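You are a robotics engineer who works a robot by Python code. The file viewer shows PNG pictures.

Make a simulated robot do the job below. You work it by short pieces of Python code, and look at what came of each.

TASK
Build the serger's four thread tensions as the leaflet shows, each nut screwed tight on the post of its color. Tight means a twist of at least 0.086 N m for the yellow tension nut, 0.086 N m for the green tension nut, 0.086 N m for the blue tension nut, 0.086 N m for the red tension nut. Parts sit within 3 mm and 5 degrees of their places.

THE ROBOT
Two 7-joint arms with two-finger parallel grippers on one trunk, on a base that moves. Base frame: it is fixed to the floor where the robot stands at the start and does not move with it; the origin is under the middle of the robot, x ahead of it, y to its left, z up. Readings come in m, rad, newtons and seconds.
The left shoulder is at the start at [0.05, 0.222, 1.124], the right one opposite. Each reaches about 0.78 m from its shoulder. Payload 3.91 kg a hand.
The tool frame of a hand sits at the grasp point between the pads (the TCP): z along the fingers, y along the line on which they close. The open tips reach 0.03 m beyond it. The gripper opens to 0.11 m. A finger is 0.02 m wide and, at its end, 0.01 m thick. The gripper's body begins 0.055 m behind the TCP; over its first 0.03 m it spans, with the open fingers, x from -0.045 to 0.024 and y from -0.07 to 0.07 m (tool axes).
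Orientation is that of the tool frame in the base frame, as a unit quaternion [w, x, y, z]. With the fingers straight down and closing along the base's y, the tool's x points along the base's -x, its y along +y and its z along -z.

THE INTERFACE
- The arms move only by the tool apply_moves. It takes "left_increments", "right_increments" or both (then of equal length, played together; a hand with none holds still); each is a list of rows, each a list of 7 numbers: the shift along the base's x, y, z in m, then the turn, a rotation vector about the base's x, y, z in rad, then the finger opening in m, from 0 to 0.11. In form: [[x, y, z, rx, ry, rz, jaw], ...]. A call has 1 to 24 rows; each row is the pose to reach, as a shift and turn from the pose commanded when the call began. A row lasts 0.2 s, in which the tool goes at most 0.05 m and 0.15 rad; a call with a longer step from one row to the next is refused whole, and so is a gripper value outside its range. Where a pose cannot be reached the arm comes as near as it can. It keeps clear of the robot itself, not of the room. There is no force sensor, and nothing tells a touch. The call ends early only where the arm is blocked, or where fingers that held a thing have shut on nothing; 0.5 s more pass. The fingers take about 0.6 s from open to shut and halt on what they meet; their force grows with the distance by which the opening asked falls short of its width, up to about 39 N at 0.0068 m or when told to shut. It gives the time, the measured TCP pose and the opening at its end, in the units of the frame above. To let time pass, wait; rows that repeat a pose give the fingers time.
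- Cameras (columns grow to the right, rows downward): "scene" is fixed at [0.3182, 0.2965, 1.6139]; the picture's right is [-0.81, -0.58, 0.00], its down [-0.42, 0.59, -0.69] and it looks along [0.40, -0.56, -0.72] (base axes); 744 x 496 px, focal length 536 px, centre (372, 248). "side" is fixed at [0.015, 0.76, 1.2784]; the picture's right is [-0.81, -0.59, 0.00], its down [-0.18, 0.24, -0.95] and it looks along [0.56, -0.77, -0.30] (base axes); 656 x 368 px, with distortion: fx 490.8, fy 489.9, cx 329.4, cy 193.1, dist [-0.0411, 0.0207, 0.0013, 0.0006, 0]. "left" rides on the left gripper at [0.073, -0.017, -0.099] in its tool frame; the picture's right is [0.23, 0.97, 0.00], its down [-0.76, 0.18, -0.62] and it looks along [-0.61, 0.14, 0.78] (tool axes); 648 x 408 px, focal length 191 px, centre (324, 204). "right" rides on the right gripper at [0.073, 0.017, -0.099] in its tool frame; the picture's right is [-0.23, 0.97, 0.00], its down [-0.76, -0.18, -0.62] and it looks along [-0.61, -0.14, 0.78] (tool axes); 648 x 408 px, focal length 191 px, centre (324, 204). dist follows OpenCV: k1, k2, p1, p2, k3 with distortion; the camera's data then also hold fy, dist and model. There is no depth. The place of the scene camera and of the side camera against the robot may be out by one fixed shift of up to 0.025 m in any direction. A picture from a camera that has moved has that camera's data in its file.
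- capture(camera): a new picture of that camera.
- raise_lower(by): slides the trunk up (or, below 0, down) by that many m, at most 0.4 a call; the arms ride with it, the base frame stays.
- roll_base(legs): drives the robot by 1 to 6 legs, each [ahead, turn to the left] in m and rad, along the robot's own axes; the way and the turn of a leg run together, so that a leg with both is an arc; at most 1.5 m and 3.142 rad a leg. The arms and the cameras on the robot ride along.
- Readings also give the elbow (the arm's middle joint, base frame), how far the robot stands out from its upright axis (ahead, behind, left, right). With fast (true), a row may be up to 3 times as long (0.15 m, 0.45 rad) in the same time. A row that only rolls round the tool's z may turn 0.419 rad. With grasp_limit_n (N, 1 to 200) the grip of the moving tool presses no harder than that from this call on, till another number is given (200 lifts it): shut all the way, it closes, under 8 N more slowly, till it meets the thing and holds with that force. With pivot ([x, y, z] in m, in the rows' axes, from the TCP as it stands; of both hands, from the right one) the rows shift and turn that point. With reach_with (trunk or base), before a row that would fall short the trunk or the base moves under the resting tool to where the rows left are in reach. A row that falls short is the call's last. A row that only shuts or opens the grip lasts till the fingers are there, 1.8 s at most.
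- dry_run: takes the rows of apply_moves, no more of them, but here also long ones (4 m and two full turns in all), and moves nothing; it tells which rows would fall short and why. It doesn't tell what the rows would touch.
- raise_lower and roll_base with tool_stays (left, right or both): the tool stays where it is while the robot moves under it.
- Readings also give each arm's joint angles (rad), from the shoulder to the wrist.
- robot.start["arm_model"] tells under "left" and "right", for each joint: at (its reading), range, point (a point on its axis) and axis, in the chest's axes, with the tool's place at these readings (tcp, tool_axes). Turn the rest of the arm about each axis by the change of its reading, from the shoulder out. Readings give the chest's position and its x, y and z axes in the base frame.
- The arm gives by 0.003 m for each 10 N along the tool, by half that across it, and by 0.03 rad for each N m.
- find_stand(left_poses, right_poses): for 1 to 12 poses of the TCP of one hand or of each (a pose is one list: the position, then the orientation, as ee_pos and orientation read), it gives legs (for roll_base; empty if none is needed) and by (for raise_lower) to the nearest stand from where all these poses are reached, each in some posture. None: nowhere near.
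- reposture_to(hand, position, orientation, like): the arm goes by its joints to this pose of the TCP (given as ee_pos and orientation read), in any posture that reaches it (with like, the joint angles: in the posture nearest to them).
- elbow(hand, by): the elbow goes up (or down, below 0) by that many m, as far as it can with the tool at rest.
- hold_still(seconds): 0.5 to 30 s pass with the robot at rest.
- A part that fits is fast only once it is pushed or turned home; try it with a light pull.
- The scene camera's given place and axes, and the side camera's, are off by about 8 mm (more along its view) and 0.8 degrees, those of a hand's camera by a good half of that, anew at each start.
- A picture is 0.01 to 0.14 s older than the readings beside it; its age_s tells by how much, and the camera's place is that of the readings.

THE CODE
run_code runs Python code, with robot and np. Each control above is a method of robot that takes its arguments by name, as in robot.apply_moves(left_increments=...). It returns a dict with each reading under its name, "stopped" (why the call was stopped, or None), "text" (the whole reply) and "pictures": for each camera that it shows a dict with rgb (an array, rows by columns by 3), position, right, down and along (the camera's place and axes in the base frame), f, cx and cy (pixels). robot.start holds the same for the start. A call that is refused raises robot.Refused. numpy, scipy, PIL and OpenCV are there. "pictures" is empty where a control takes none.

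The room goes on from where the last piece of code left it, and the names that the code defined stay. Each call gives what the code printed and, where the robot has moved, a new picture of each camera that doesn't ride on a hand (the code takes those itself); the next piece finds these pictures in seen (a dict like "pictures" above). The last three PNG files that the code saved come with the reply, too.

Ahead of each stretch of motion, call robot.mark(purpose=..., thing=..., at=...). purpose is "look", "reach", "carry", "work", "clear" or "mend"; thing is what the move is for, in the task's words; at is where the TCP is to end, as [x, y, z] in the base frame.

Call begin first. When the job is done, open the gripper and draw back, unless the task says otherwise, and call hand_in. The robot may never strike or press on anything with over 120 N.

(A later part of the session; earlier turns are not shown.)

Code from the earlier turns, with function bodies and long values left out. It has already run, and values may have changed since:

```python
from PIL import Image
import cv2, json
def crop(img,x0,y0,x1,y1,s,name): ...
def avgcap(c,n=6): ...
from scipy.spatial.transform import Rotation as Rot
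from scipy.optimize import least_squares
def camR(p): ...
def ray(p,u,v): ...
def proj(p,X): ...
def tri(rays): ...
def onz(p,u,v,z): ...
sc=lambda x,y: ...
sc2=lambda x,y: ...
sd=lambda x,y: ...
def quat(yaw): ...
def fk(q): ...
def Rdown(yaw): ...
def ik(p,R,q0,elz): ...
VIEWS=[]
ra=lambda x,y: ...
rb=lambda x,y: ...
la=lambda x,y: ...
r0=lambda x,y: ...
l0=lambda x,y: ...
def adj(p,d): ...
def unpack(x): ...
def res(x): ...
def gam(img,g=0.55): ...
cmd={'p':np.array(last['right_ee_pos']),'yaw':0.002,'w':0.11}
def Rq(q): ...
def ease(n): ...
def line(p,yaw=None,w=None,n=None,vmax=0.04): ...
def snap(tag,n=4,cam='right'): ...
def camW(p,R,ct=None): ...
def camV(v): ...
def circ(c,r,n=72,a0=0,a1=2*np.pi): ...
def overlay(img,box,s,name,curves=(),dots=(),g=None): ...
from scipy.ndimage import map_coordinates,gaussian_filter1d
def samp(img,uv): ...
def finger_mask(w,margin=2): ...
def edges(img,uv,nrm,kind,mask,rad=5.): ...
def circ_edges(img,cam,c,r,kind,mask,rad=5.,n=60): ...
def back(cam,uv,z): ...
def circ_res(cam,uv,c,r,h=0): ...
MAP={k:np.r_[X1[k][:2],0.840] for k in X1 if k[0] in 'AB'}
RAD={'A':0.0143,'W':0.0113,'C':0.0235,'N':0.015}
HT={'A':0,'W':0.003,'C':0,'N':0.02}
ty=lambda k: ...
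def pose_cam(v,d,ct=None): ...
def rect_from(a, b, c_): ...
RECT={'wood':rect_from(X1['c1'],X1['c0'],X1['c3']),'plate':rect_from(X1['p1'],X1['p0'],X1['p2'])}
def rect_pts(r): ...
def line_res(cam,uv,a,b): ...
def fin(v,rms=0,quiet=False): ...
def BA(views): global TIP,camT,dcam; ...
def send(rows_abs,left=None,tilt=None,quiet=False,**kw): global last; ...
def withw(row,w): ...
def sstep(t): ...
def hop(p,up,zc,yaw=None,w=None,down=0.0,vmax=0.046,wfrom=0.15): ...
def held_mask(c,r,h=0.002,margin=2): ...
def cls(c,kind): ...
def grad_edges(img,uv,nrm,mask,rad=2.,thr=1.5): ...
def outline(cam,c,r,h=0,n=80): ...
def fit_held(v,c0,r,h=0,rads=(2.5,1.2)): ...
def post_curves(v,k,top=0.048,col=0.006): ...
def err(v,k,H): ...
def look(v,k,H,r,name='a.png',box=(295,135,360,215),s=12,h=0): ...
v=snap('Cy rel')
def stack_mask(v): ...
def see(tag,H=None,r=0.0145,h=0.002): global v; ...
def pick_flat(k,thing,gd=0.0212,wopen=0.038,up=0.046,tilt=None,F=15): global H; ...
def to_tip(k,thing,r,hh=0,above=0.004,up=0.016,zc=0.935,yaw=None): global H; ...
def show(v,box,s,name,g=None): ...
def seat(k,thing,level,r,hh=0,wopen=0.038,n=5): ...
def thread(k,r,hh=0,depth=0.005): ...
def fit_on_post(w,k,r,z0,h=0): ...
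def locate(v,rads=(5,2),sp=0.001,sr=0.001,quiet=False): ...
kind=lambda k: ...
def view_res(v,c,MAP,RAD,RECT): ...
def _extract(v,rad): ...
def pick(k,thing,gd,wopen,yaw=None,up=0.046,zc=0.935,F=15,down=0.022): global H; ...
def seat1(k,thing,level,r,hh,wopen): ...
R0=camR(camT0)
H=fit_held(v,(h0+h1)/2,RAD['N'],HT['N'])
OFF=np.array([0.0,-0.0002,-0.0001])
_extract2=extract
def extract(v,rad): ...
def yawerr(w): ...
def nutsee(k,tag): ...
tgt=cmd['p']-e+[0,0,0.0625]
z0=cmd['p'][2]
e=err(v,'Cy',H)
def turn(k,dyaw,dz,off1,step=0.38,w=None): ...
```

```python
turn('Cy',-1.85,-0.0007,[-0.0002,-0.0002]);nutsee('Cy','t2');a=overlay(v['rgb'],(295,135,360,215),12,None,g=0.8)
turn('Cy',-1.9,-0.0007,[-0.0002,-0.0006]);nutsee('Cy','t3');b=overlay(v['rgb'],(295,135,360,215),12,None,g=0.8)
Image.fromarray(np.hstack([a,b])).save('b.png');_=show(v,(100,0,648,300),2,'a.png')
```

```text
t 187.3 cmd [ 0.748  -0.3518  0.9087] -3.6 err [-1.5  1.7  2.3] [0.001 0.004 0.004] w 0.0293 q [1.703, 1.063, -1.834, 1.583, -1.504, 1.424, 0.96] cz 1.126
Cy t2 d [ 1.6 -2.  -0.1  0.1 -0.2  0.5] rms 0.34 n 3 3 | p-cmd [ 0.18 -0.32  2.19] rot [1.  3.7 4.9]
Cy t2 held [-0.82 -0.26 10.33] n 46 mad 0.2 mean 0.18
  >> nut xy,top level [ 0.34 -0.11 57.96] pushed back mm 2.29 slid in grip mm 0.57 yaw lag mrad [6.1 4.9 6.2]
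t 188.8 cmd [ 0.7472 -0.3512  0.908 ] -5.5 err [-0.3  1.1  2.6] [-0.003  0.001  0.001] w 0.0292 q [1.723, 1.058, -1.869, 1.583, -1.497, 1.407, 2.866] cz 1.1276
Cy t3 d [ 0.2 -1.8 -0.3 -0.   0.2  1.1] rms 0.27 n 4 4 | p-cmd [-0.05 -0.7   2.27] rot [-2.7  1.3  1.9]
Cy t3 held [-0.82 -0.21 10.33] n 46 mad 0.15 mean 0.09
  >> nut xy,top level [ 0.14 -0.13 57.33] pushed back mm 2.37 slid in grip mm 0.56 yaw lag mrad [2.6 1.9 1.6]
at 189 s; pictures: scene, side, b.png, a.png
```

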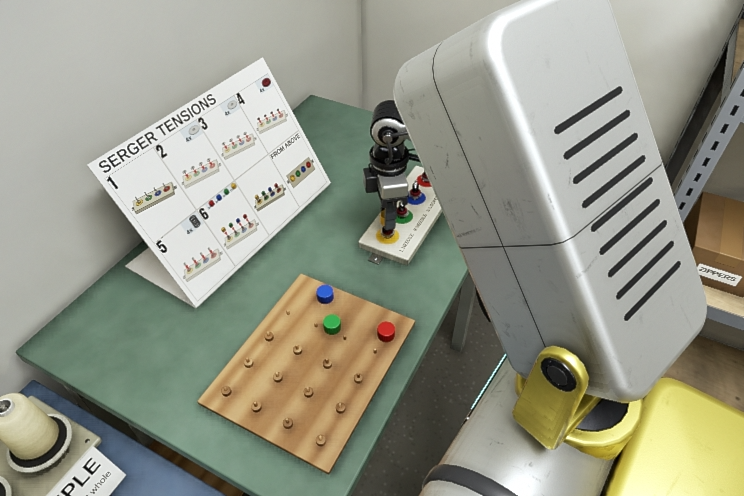

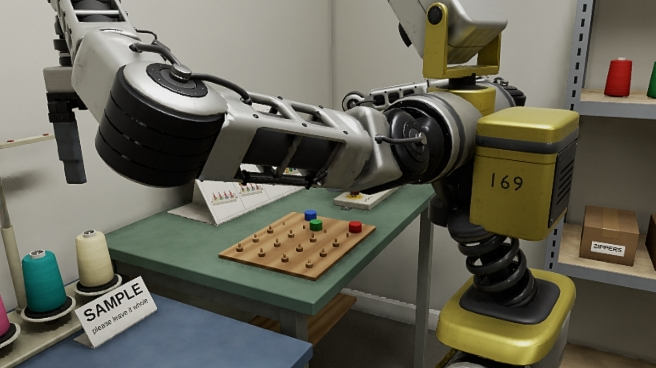

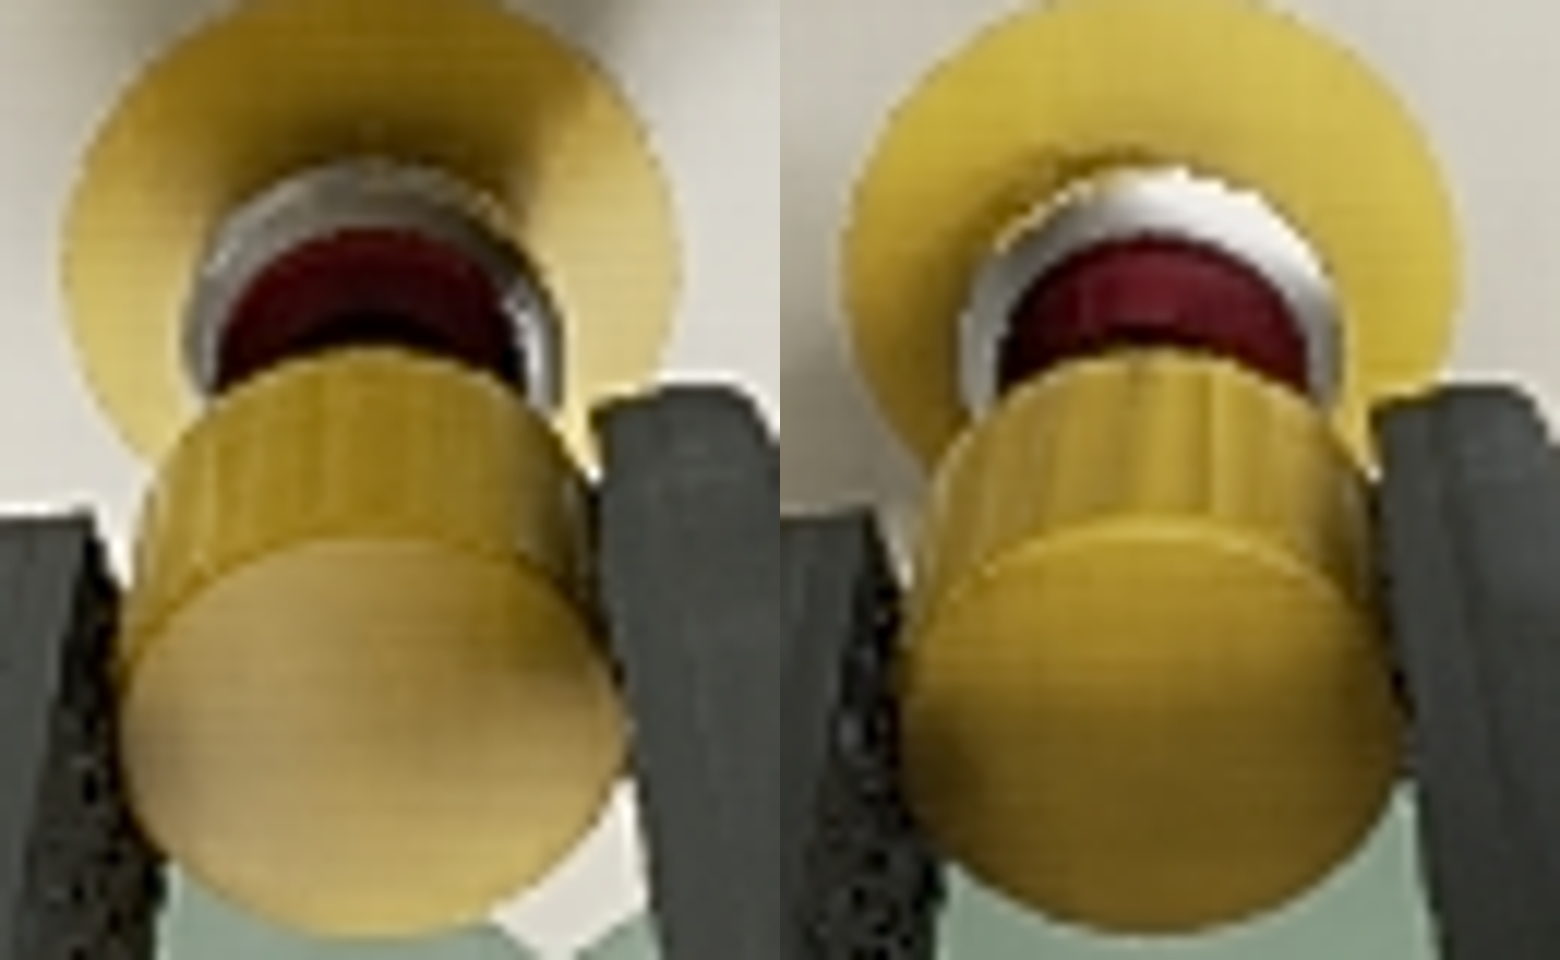

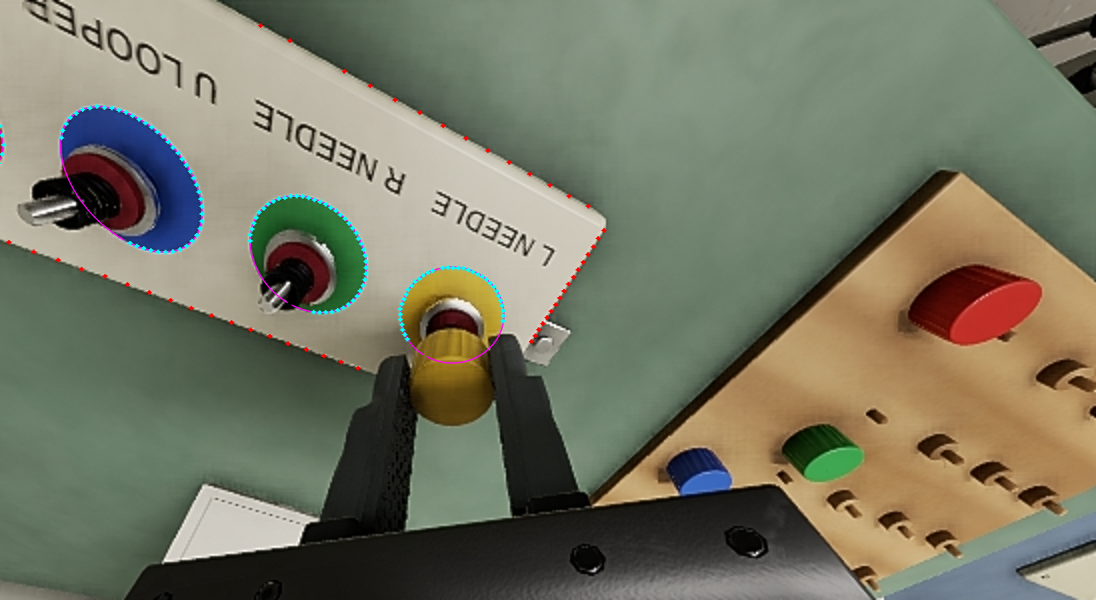

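```python
def nut_level(w,k,z0):
    m=finger_mask(w['last']['right_width'],1);c=MAP[k]+[0,0,z0];yv=w['R'][:,1]*[1,1,0]
    for rad in(2.5,1.2):
        e=grad_edges(w['rgb'],*outline(w['cam'],c,RAD['N'],HT['N'],120),m,rad)
        s=least_squares(lambda x:circ_res(w['cam'],e,MAP[k]+yv*x[1]+[0,0,x[0]],RAD['N'],HT['N'])/.3,[z0,0],loss='cauchy',x_scale=1e-3);c=MAP[k]+yv*s.x[1]+[0,0,s.x[0]]
    print('  **',w['tag'],'nut top level, side',(s.x*1e3).round(2));return s.x[0]
for w in VIEWS[-4:]: nut_level(w,'Cy',0.058)
def rewind(k,yaw,level,off,wopen=0.039):
    a=np.r_[cmd['p'],cmd['yaw'],wopen];b=np.r_[MAP[k]+[0,0,level]-Rdown(yaw)@H-np.r_[off,OFF[2]],yaw,wopen]
    n=int(np.ceil(abs(yaw-a[3])/0.41))+1;wt=np.ones(n);wt[0]=wt[-1]=.5;fr=np.cumsum(wt)/wt.sum()
    send([a]+[a+(b-a)*f for f in fr])
H=np.array([-0.0003,-0.0002,0.0103])
rewind('Cy',0.2,0.0575,[-0.0002,-0.0010])
see('Cy back1',H,RAD['N']+.001,HT['N']+.003);lv=nut_level(v,'Cy',0.0575);print('in tool',v['R'].T@(MAP['Cy']+[0,0,lv]-v['p'])*1e3,'yaw',yawerr(v)*1e3)
_=look(v,None,v['R'].T@(MAP['Cy']+[0,0,lv]-v['p']),RAD['N'],'b.png',h=HT['N'])
```

```text
** Cy on2 nut top level, side [58.38 -0.2 ]
  ** Cy t1 nut top level, side [57.85 -0.32]
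  ** Cy t2 nut top level, side [58.1  -0.08]
  ** Cy t3 nut top level, side [57.82 -0.11]
t 192.6 cmd [ 0.7473 -0.3504  0.9105] 0.2 err [-0.3  0.6 -0. ] [ 0.    -0.002  0.002] w 0.0392 q [1.672, 1.068, -1.789, 1.59, -1.525, 1.44, -2.829] cz 1.1251
Cy back1 d [-0.4 -1.5 -0.   1.2  0.1 -1.4] rms 0.25 n 4 4 | p-cmd [-0.7  -0.86 -0.08] rot [ 1.4 -1.9  0.9]
  ** Cy back1 nut top level, side [57.31 -0.02]
in tool [-0.7367 -0.444  10.5121] yaw [2.7912 0.9126 2.6686]
at 193 s; pictures: scene, side, b.png
```

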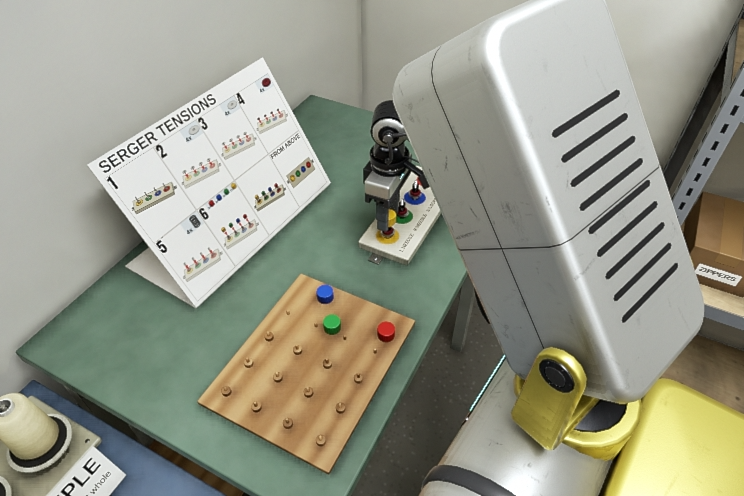

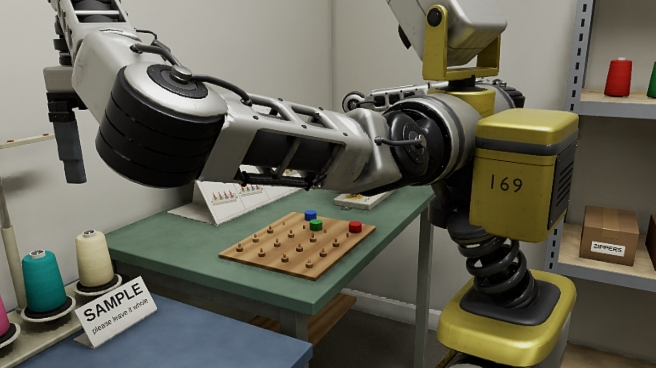

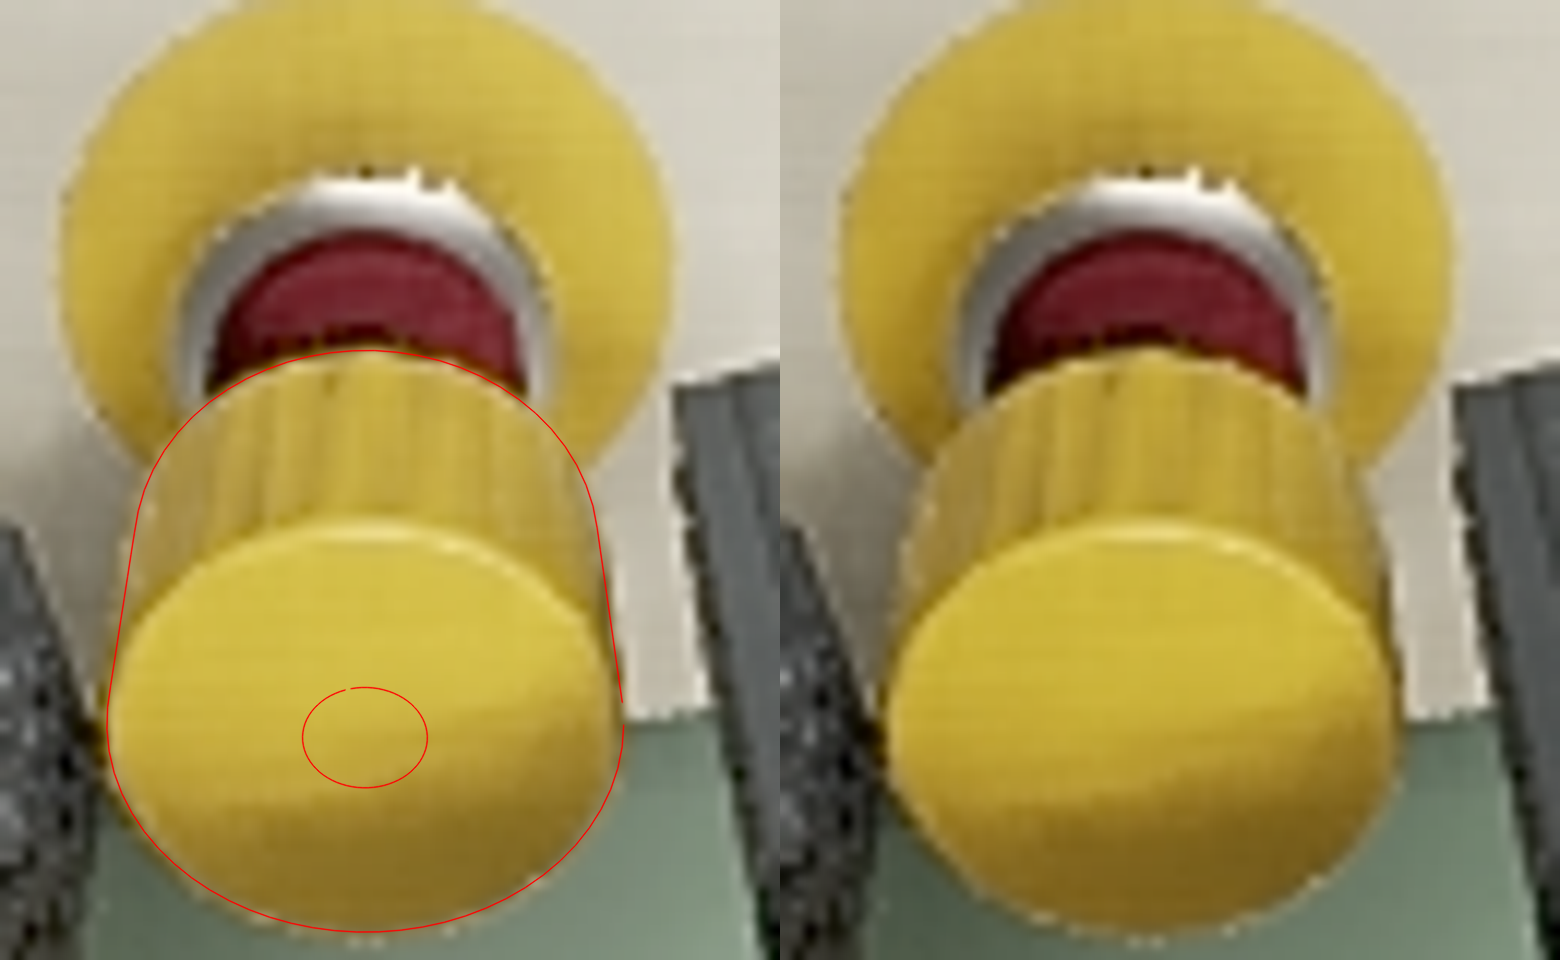

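```python
def stroke(k,yaw1,dz,F,offs=([-0.0002,-0.0002],),step=0.40):
    y0=cmd['yaw'];dyaw=yaw1-y0
    n=int(np.ceil(abs(dyaw)/step))+1;wt=np.ones(n);wt[0]=wt[-1]=.5;fr=np.cumsum(wt)/wt.sum()
    off0=(MAP[k]-Rdown(y0)@H-cmd['p'])[:2];rows=[np.r_[cmd['p'],y0,0.]] if cmd['w']>0 else []
    O=np.array([off0]+list(offs));ang=np.linspace(0,abs(dyaw),len(O))
    for f in fr:
        y=y0+dyaw*f;o=np.array([np.interp(abs(dyaw*f),ang,O[:,i]) for i in(0,1)])
        rows.append(np.r_[(MAP[k]-Rdown(y)@H)[:2]-o,cmd['p'][2]+dz*f,y,0.])
    send(rows,grasp_limit_n=F,quiet=True)
OFS=([-0.0002,-0.0002],[0.0,-0.0002],[-0.0001,-0.0006])
H=np.array([-0.0007,-0.0002,0.0105])
stroke('Cy',-5.52,-0.0014,9,OFS)
nutsee('Cy','s2');lv=nut_level(v,'Cy',0.0565);a=overlay(v['rgb'],(295,135,360,215),12,None,g=0.8)
Image.fromarray(np.hstack([b,a])).save('b.png')
```

```text
t 197.6 cmd [ 0.7469 -0.3513  0.9091] -5.52 err [0.6 1.8 0.9] [ 0.001 -0.002 -0.001] w 0.0295
Cy s2 d [-0.6 -2.6 -0.6  0.1  0.3 -0.6] rms 0.3 n 4 4 | p-cmd [-0.04 -0.76  0.26] rot [ 0.8 -1.6 -1.3]
Cy s2 held [-1.15 -0.24 10.5 ] n 44 mad 0.13 mean 0.1
  >> nut xy,top level [ 0.08 -0.15 56.26] pushed back mm 0.36 slid in grip mm 0.71 yaw lag mrad [-1.2 -1.3 -0.2]
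  ** Cy s2 nut top level, side [56.88 -0.09]
at 198 s; pictures: scene, side, b.png
```

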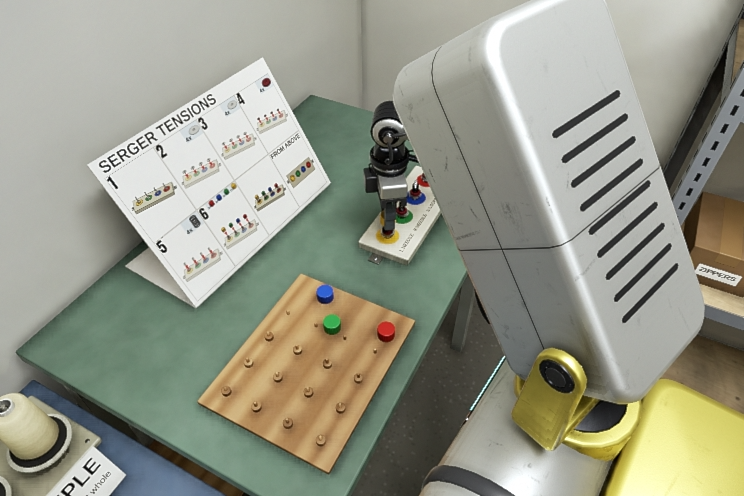

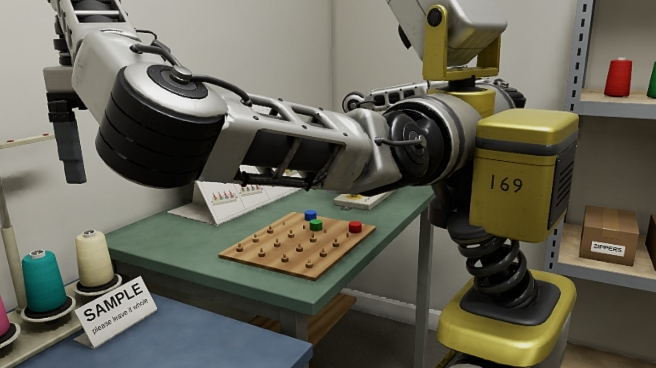

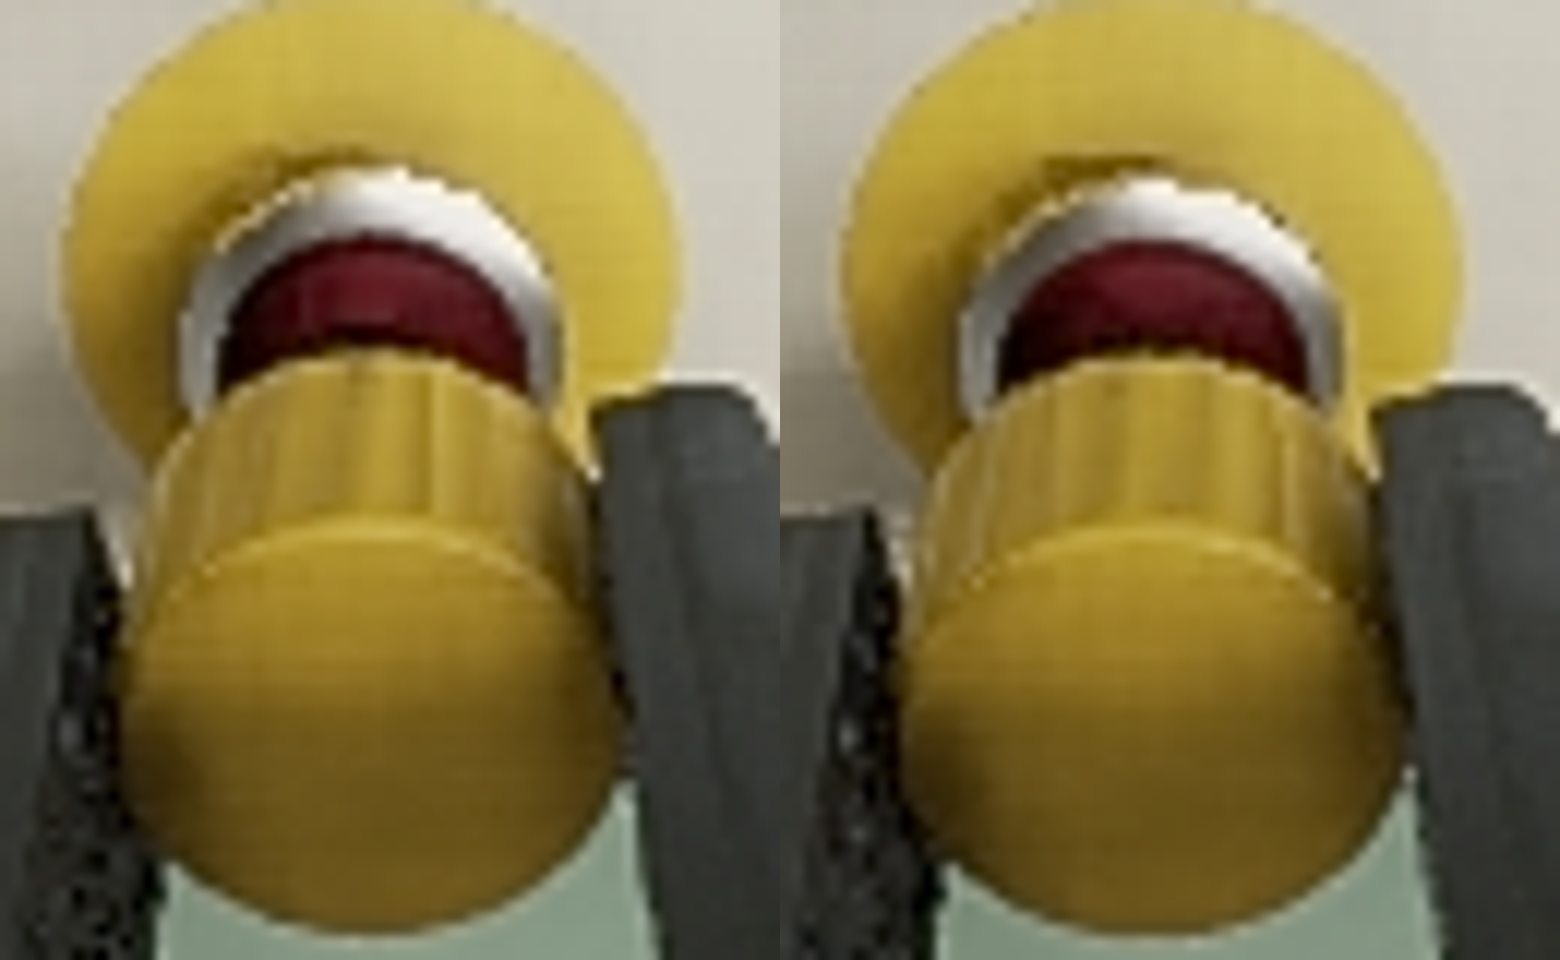

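```python
def cycle(k,i,y0,y1,lv,F=9,off0=[-0.0004,-0.0009],offs=None):
    global H
    H=np.array([-0.0005,-0.0002,0.0105])
    rewind(k,y0,lv,off0)
    see(f'{k} back{i}',H,RAD['N']+.001,HT['N']+.003);l0=nut_level(v,k,lv);h=v['R'].T@(MAP[k]+[0,0,l0]-v['p']);print('  in tool',(h*1e3).round(2))
    assert np.abs(h-H).max()<0.0016
    H=np.r_[h[0],-0.0002,h[2]]
    stroke(k,y1,-0.0012*abs(y1-y0)/5.7,F,offs or OFS)
    nutsee(k,f's{i+1}');l1=nut_level(v,k,l0-0.0007)
    return l0,l1
print(cycle('Cy',2,0.2,-5.52,0.0564))
Image.fromarray(np.hstack([overlay(w['rgb'],(295,135,360,215),12,None,g=0.8) for w in VIEWS[-2:]])).save('b.png')
```

```text
t 201.5 cmd [ 0.7473 -0.3506  0.9096] 0.2 err [1.1 0.8 0.3] [0.006 0.003 0.004] w 0.0393 q [1.665, 1.068, -1.782, 1.585, -1.522, 1.442, -2.836] cz 1.1245
Cy back2 d [-1.2 -1.9 -0.2  0.6 -0.  -2.1] rms 0.24 n 4 4 | p-cmd [-0.1  -1.12  0.04] rot [6.4 2.6 2.2]
  ** Cy back2 nut top level, side [56.7  -0.08]
  in tool [-0.26  0.   10.33]
t 205.9 cmd [ 0.7472 -0.351   0.9084] -5.52 err [ 0.6 -0.1  0.1] [-0.001  0.002 -0.003] w 0.0289
Cy s3 d [-0.6 -0.7 -0.3  0.2  0.2 -0.4] rms 0.24 n 4 4 | p-cmd [-0.01 -0.76 -0.26] rot [-0.6  2.  -3.7]
Cy s3 held [-0.82 -0.21 10.33] n 44 mad 0.18 mean 0.16
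  >> nut xy,top level [ 0.07 -0.16 55.2 ] pushed back mm -0.16 slid in grip mm 0.88 yaw lag mrad [-4.1 -3.7 -2.6]
  ** Cy s3 nut top level, side [55.94 -0.08]
(np.float64(0.05670323625810856), np.float64(0.0559421309183495))
at 206 s; pictures: scene, side, b.png
```

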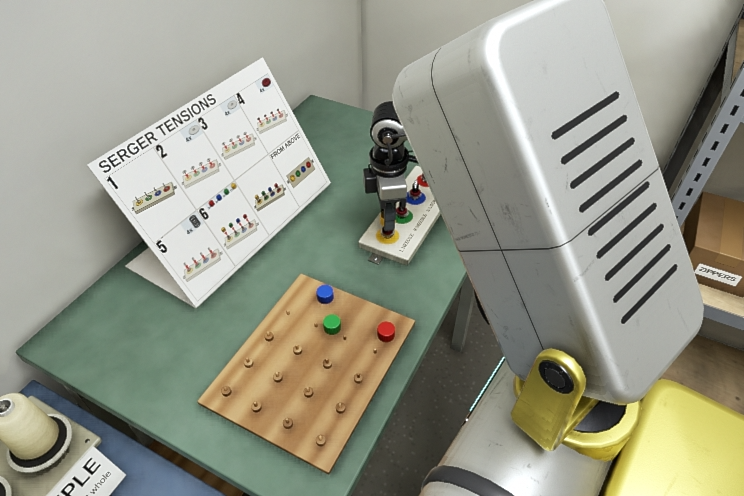

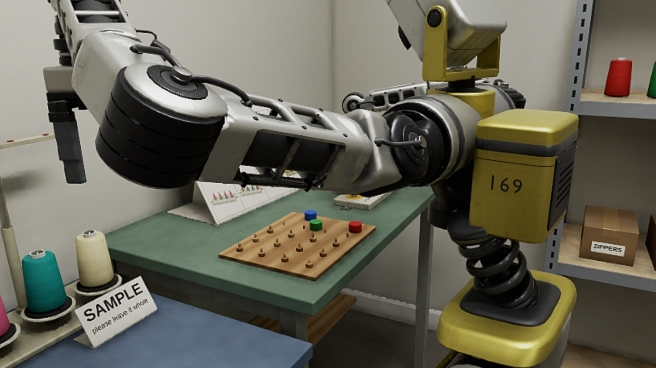

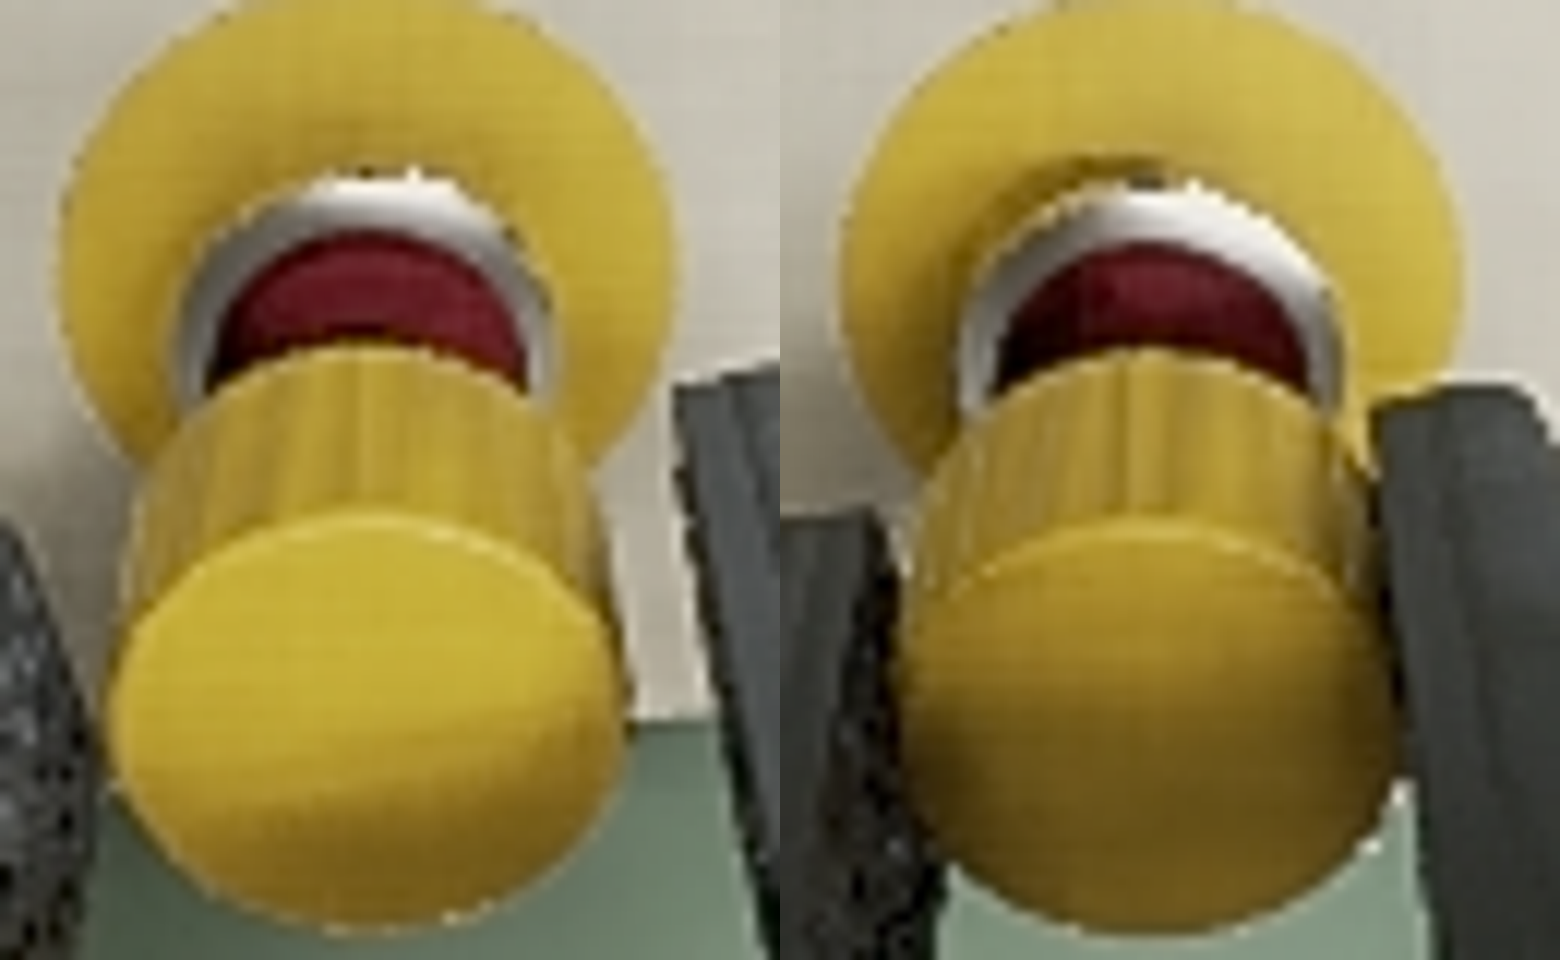

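```python
def rel_motion(w0,w1):
    """dense alignment of the plate between two pictures: tool shift (mm) and turn (mrad)"""
    Q=RECT['plate'].copy();Q[4]+=0.008;Q[5]+=0.008;c,s=np.cos(Q[3]),np.sin(Q[3])
    a,b=np.meshgrid(np.arange(-Q[4]/2,Q[4]/2,0.0008),np.arange(-Q[5]/2,Q[5]/2,0.0008));a=a.ravel();b=b.ravel()
    X=np.c_[Q[0]+c*a-s*b,Q[1]+s*a+c*b,np.full(len(a),0.8415)];X=X[(X-w0['cam']['position'])@w0['cam']['along']>0.05]
    m=finger_mask(w0['last']['right_width'],5)|finger_mask(w1['last']['right_width'],5)|w0['xmask']|w1['xmask']
    uv=proj(w0['cam'],X);ok=(uv[:,0]>6)&(uv[:,0]<641)&(uv[:,1]>6)&(uv[:,1]<400);X=X[ok];uv=uv[ok];ok=~m[uv[:,1].astype(int),uv[:,0].astype(int)];X=X[ok];uv=uv[ok]
    def hp(w):
        g=np.log(w['rgb'].astype(np.float32)+10);return cv2.GaussianBlur(g,(0,0),0.9)-cv2.GaussianBlur(g,(0,0),2.2)
    I0,I1=hp(w0),hp(w1);t=samp(I0,uv);ok=np.abs(t).max(1)>0.006;X=X[ok];t=t[ok]
    f=lambda d:(samp(I1,proj(camW(w0['p']+d[:3]*1e-3,Rot.from_rotvec(d[3:]*1e-3).as_matrix()@w0['R']),X))-t).ravel().astype(float)
    jac=lambda d:np.stack([(f(d+e)-f(d-e))/0.4 for e in np.eye(6)*0.2],1)
    s=least_squares(f,np.zeros(6),jac=jac,loss='soft_l1',f_scale=0.02,max_nfev=20);print('  spring-back mm',s.x[:3].round(2),'mrad',s.x[3:].round(2));return s.x
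def release(k,tag,wopen=0.039):
    w0=v;send([np.r_[cmd['p'],cmd['yaw'],wopen]],quiet=True);see(f'{k} {tag}',H,RAD['N']+.001,HT['N']+.003)
    print('  readings spring-back mrad',((yawerr(v)-yawerr(w0))*1e3).round(1));return rel_motion(w0,v)
def rewind(k,yaw,level,off,wopen=0.039):
    a=np.r_[cmd['p'],cmd['yaw'],wopen];b=np.r_[MAP[k]+[0,0,level]-Rdown(yaw)@H-np.r_[off,OFF[2]],yaw,wopen]
    n=int(np.ceil(abs(yaw-a[3])/0.41))+1;wt=np.ones(n);wt[0]=wt[-1]=.5;fr=np.cumsum(wt)/wt.sum()
    send(([a] if cmd['w']==0 else [])+[a+(b-a)*f for f in fr],quiet=True)
print(cycle('Cy',3,0.2,-5.52,0.0556))
Image.fromarray(np.hstack([overlay(w['rgb'],(295,135,360,215),12,None,g=0.8) for w in VIEWS[-2:]])).save('b.png')
release('Cy','o4')
```

```text
t 209.8 cmd [ 0.7473 -0.3506  0.9088] 0.2 err [ 0.7 -0.8 -0.3] [0.002 0.    0.002] w 0.0391
Cy back3 d [-1.1 -0.3 -0.3  1.5  0.1 -0.9] rms 0.24 n 4 4 | p-cmd [-0.4  -1.08 -0.68] rot [3.5 0.3 1.4]
  ** Cy back3 nut top level, side [55.47  0.05]
  in tool [-0.53 -0.06 10.05]
t 214.4 cmd [ 0.747  -0.3512  0.9076] -5.52 err [0.6 0.3 0.4] [-0.001  0.004 -0.003] w 0.0291
Cy s4 d [-0.6 -1.1 -1.   0.2  0.2  0. ] rms 0.27 n 4 4 | p-cmd [ 0.02 -0.76 -0.61] rot [-1.3  3.9 -3.3]
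Cy s4 held [-1.11 -0.35 10.05] n 46 mad 0.14 mean 0.11
  >> nut xy,top level [ 0.08 -0.17 54.33] pushed back mm -0.51 slid in grip mm 0.93 yaw lag mrad [-3.2 -3.3 -1.8]
  ** Cy s4 nut top level, side [55.04 -0.2 ]
(np.float64(0.05546677634016697), np.float64(0.05504199310492344))
t 215.0 cmd [ 0.747  -0.3512  0.9076] -5.52 err [ 1.1 -0.2  0.6] [-0.001  0.002 -0.005] w 0.0389
Cy o4 d [-0.7 -1.1 -1.   0.2  0.3 -3.1] rms 0.33 n 4 4 | p-cmd [ 0.38 -1.3  -0.38] rot [-0.5  2.2 -8.3]
  readings spring-back mrad [-2.6 -5.  -3.9]
  spring-back mm [ 0.55 -0.46  0.13] mrad [ 0.01 -0.34 -5.89]
at 215 s; pictures: scene, side, b.png
```

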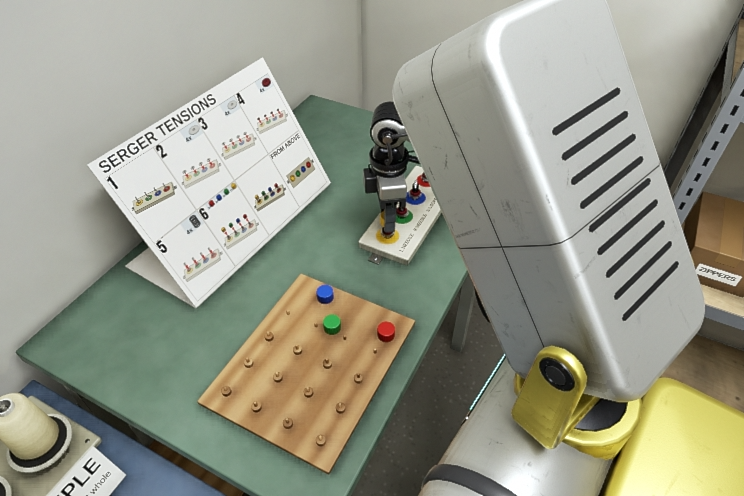

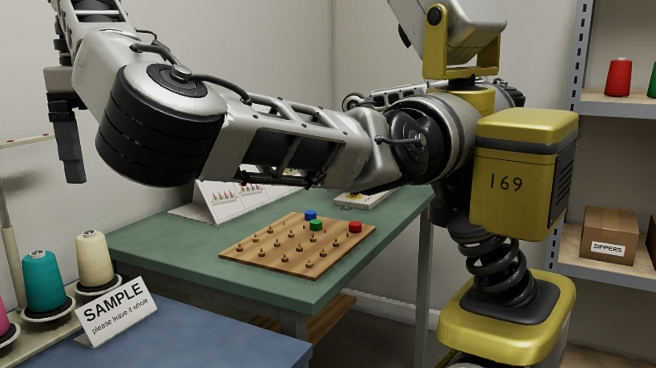

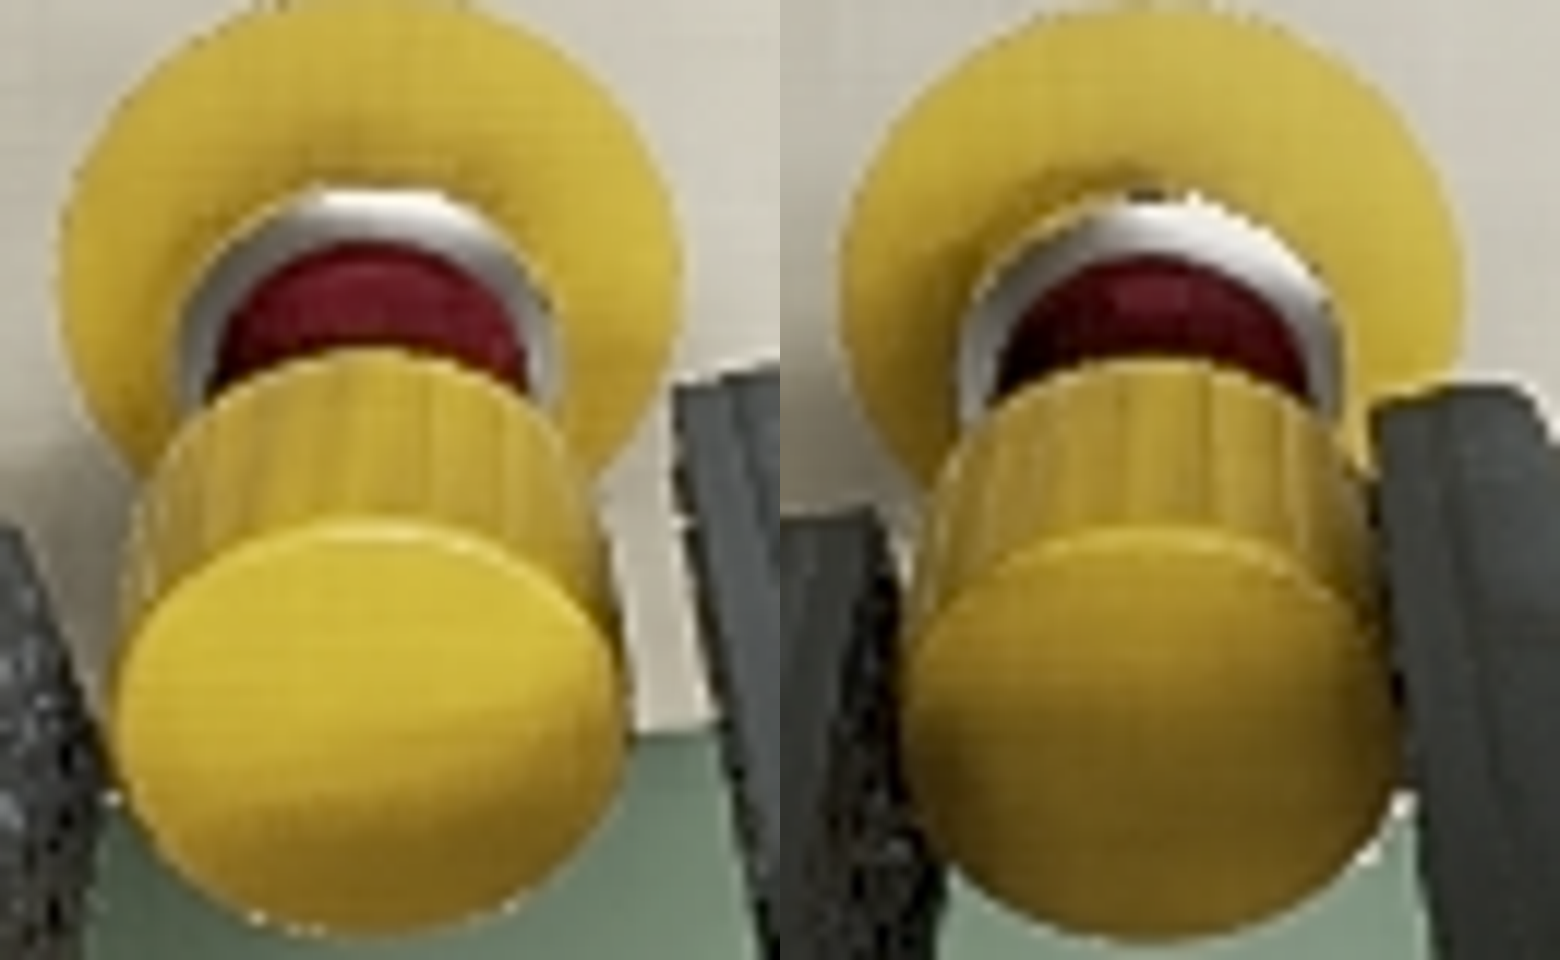

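```python
def knurl(w,k,level):
    th=np.radians(np.arange(-60,60.01,0.5));c=MAP[k]+[0,0,level];d=w['cam']['position']-c;a0=np.arctan2(d[1],d[0])
    zz=np.linspace(-0.0175,-0.003,24)
    X=c+np.stack([np.tile(0.0148*np.cos(a0+th),(24,1)),np.tile(0.0148*np.sin(a0+th),(24,1)),np.tile(zz[:,None],(1,len(th)))],-1)
    im=samp(w['rgb'],proj(w['cam'],X.reshape(-1,3)).reshape(24,-1,2));g=np.log(im.sum(-1)+15)
    hp=g-gaussian_filter1d(g,10,axis=1,mode='nearest');return th,a0,hp
def knurl_img(ws,k,lvs,name='a.png'):
    rows=[]
    for w,l in zip(ws,lvs):
        th,a0,hp=knurl(w,k,l);pr=hp.mean(0);im=np.clip(128+np.tile(pr/pr.std(),(14,1))*45,0,255).astype(np.uint8)
        im=cv2.resize(im,None,fx=5,fy=4,interpolation=cv2.INTER_LINEAR);lab=np.zeros((im.shape[0],170),np.uint8);cv2.putText(lab,w['tag'],(4,35),0,0.8,255,2)
        rows+=[np.hstack([lab,im]),np.zeros((4,170+im.shape[1]),np.uint8)]
    Image.fromarray(np.vstack(rows)).save(name)
i0=[i for i,w in enumerate(VIEWS) if w['tag']=='Cy on2'][0];ws=VIEWS[i0:]
lvs=[.0584,.058,.0578,.0575,.0575,.0566,.0566,.0557,.0557,.0548,.0548];knurl_img(ws,'Cy',lvs)
sp=0
for w,l in zip(ws,lvs):
    th,a0,hp=knurl(w,'Cy',l);g=np.gradient(hp.mean(0))**2;g=g/g.mean()-1;sp=sp+np.array([abs((g*np.exp(1j*n*th)).mean()) for n in range(12,80)])
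print(sorted(zip(sp.round(2),range(12,80)))[::-1][:10])
```

```text
[(np.float64(4.07), 15), (np.float64(3.87), 22), (np.float64(3.78), 16), (np.float64(3.72), 21), (np.float64(3.67), 14), (np.float64(3.49), 23), (np.float64(3.35), 17), (np.float64(3.3), 20), (np.float64(3.28), 18), (np.float64(3.27), 41)]
at 215 s; pictures: a.png
```

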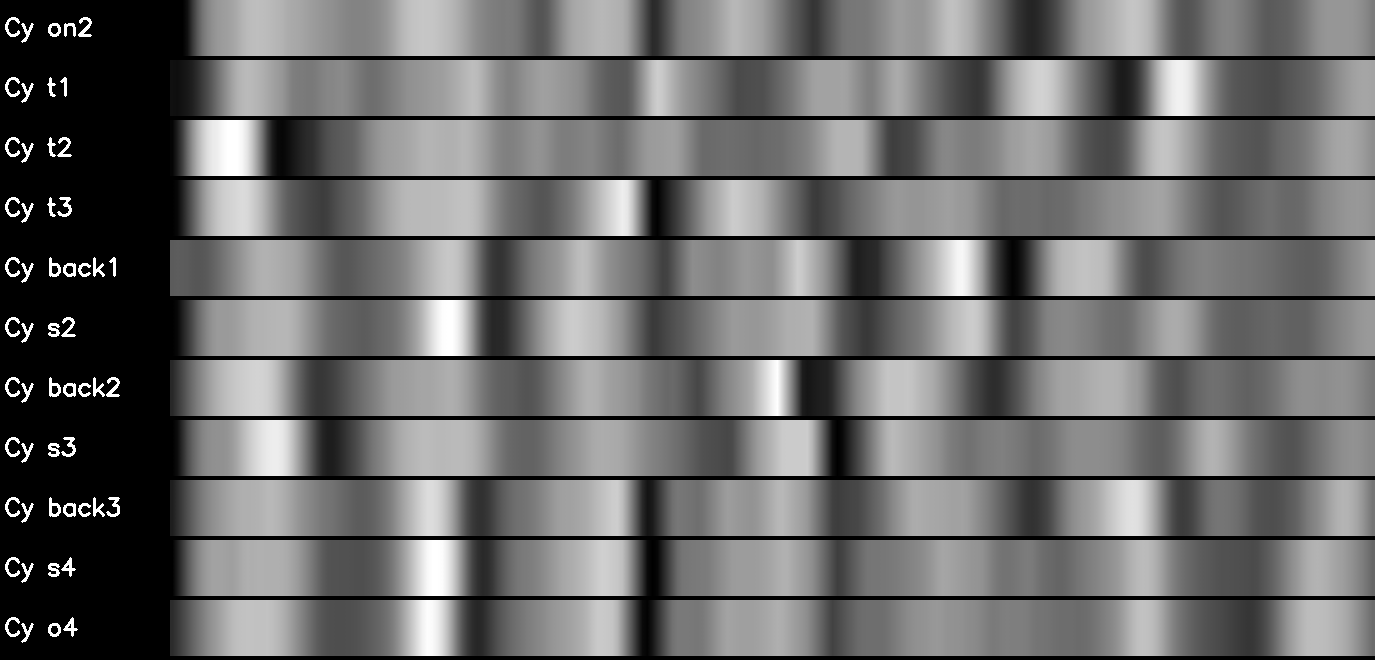

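```python
H=np.array([-0.0005,-0.0002,0.0105])
rewind('Cy',0.2,0.0548,[-0.0004,-0.0009])
see('Cy back4',H,RAD['N']+.001,HT['N']+.003);l0=nut_level(v,'Cy',0.0547);h=v['R'].T@(MAP['Cy']+[0,0,l0]-v['p']);print(h*1e3);H=np.r_[h[0],-0.0002,h[2]]
stroke('Cy',0.2-1.73,-0.0003,9,([-0.0002,-0.0002],))
nutsee('Cy','s5a');nut_level(v,'Cy',0.0545)
knurl_img(VIEWS[-4:],'Cy',[.0548,.0548,.0548,.0545])
Image.fromarray(np.hstack([overlay(w['rgb'],(295,135,360,215),12,None,g=0.8) for w in VIEWS[-2:]])).save('b.png')
```

```text
t 218.4 cmd [ 0.7473 -0.3506  0.908 ] 0.2 err [ 0.8 -0.1 -0.1] [-0.     0.002  0.002] w 0.0389
Cy back4 d [-1.1 -0.7 -0.8  0.9  0.  -1. ] rms 0.24 n 4 4 | p-cmd [-0.33 -0.79 -0.9 ] rot [0.7 2.  1.3]
  ** Cy back4 nut top level, side [54.66 -0.1 ]
[-0.4285 -0.302   9.8337]
t 221.1 cmd [ 0.7478 -0.3509  0.9077] -1.53 err [-1.5 -1.1 -0.9] [ 0.001  0.001 -0.01 ] w 0.0297
Cy s5a d [ 1.2  0.7  0.3 -0.  -0.   0. ] rms 0.14 n 2 3 | p-cmd [-0.3  -0.38 -0.58] rot [ 1.4  1.4 -9.6]
Cy s5a held [-0.17 -0.12  9.83] n 42 mad 0.08 mean 0.07
  >> nut xy,top level [-0.12 -0.16 54.68] pushed back mm -0.48 slid in grip mm -0.41 yaw lag mrad [-7.  -9.6 -5.9]
  ** Cy s5a nut top level, side [54.6  -0.02]
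at 221 s; pictures: scene, side, a.png, b.png
```

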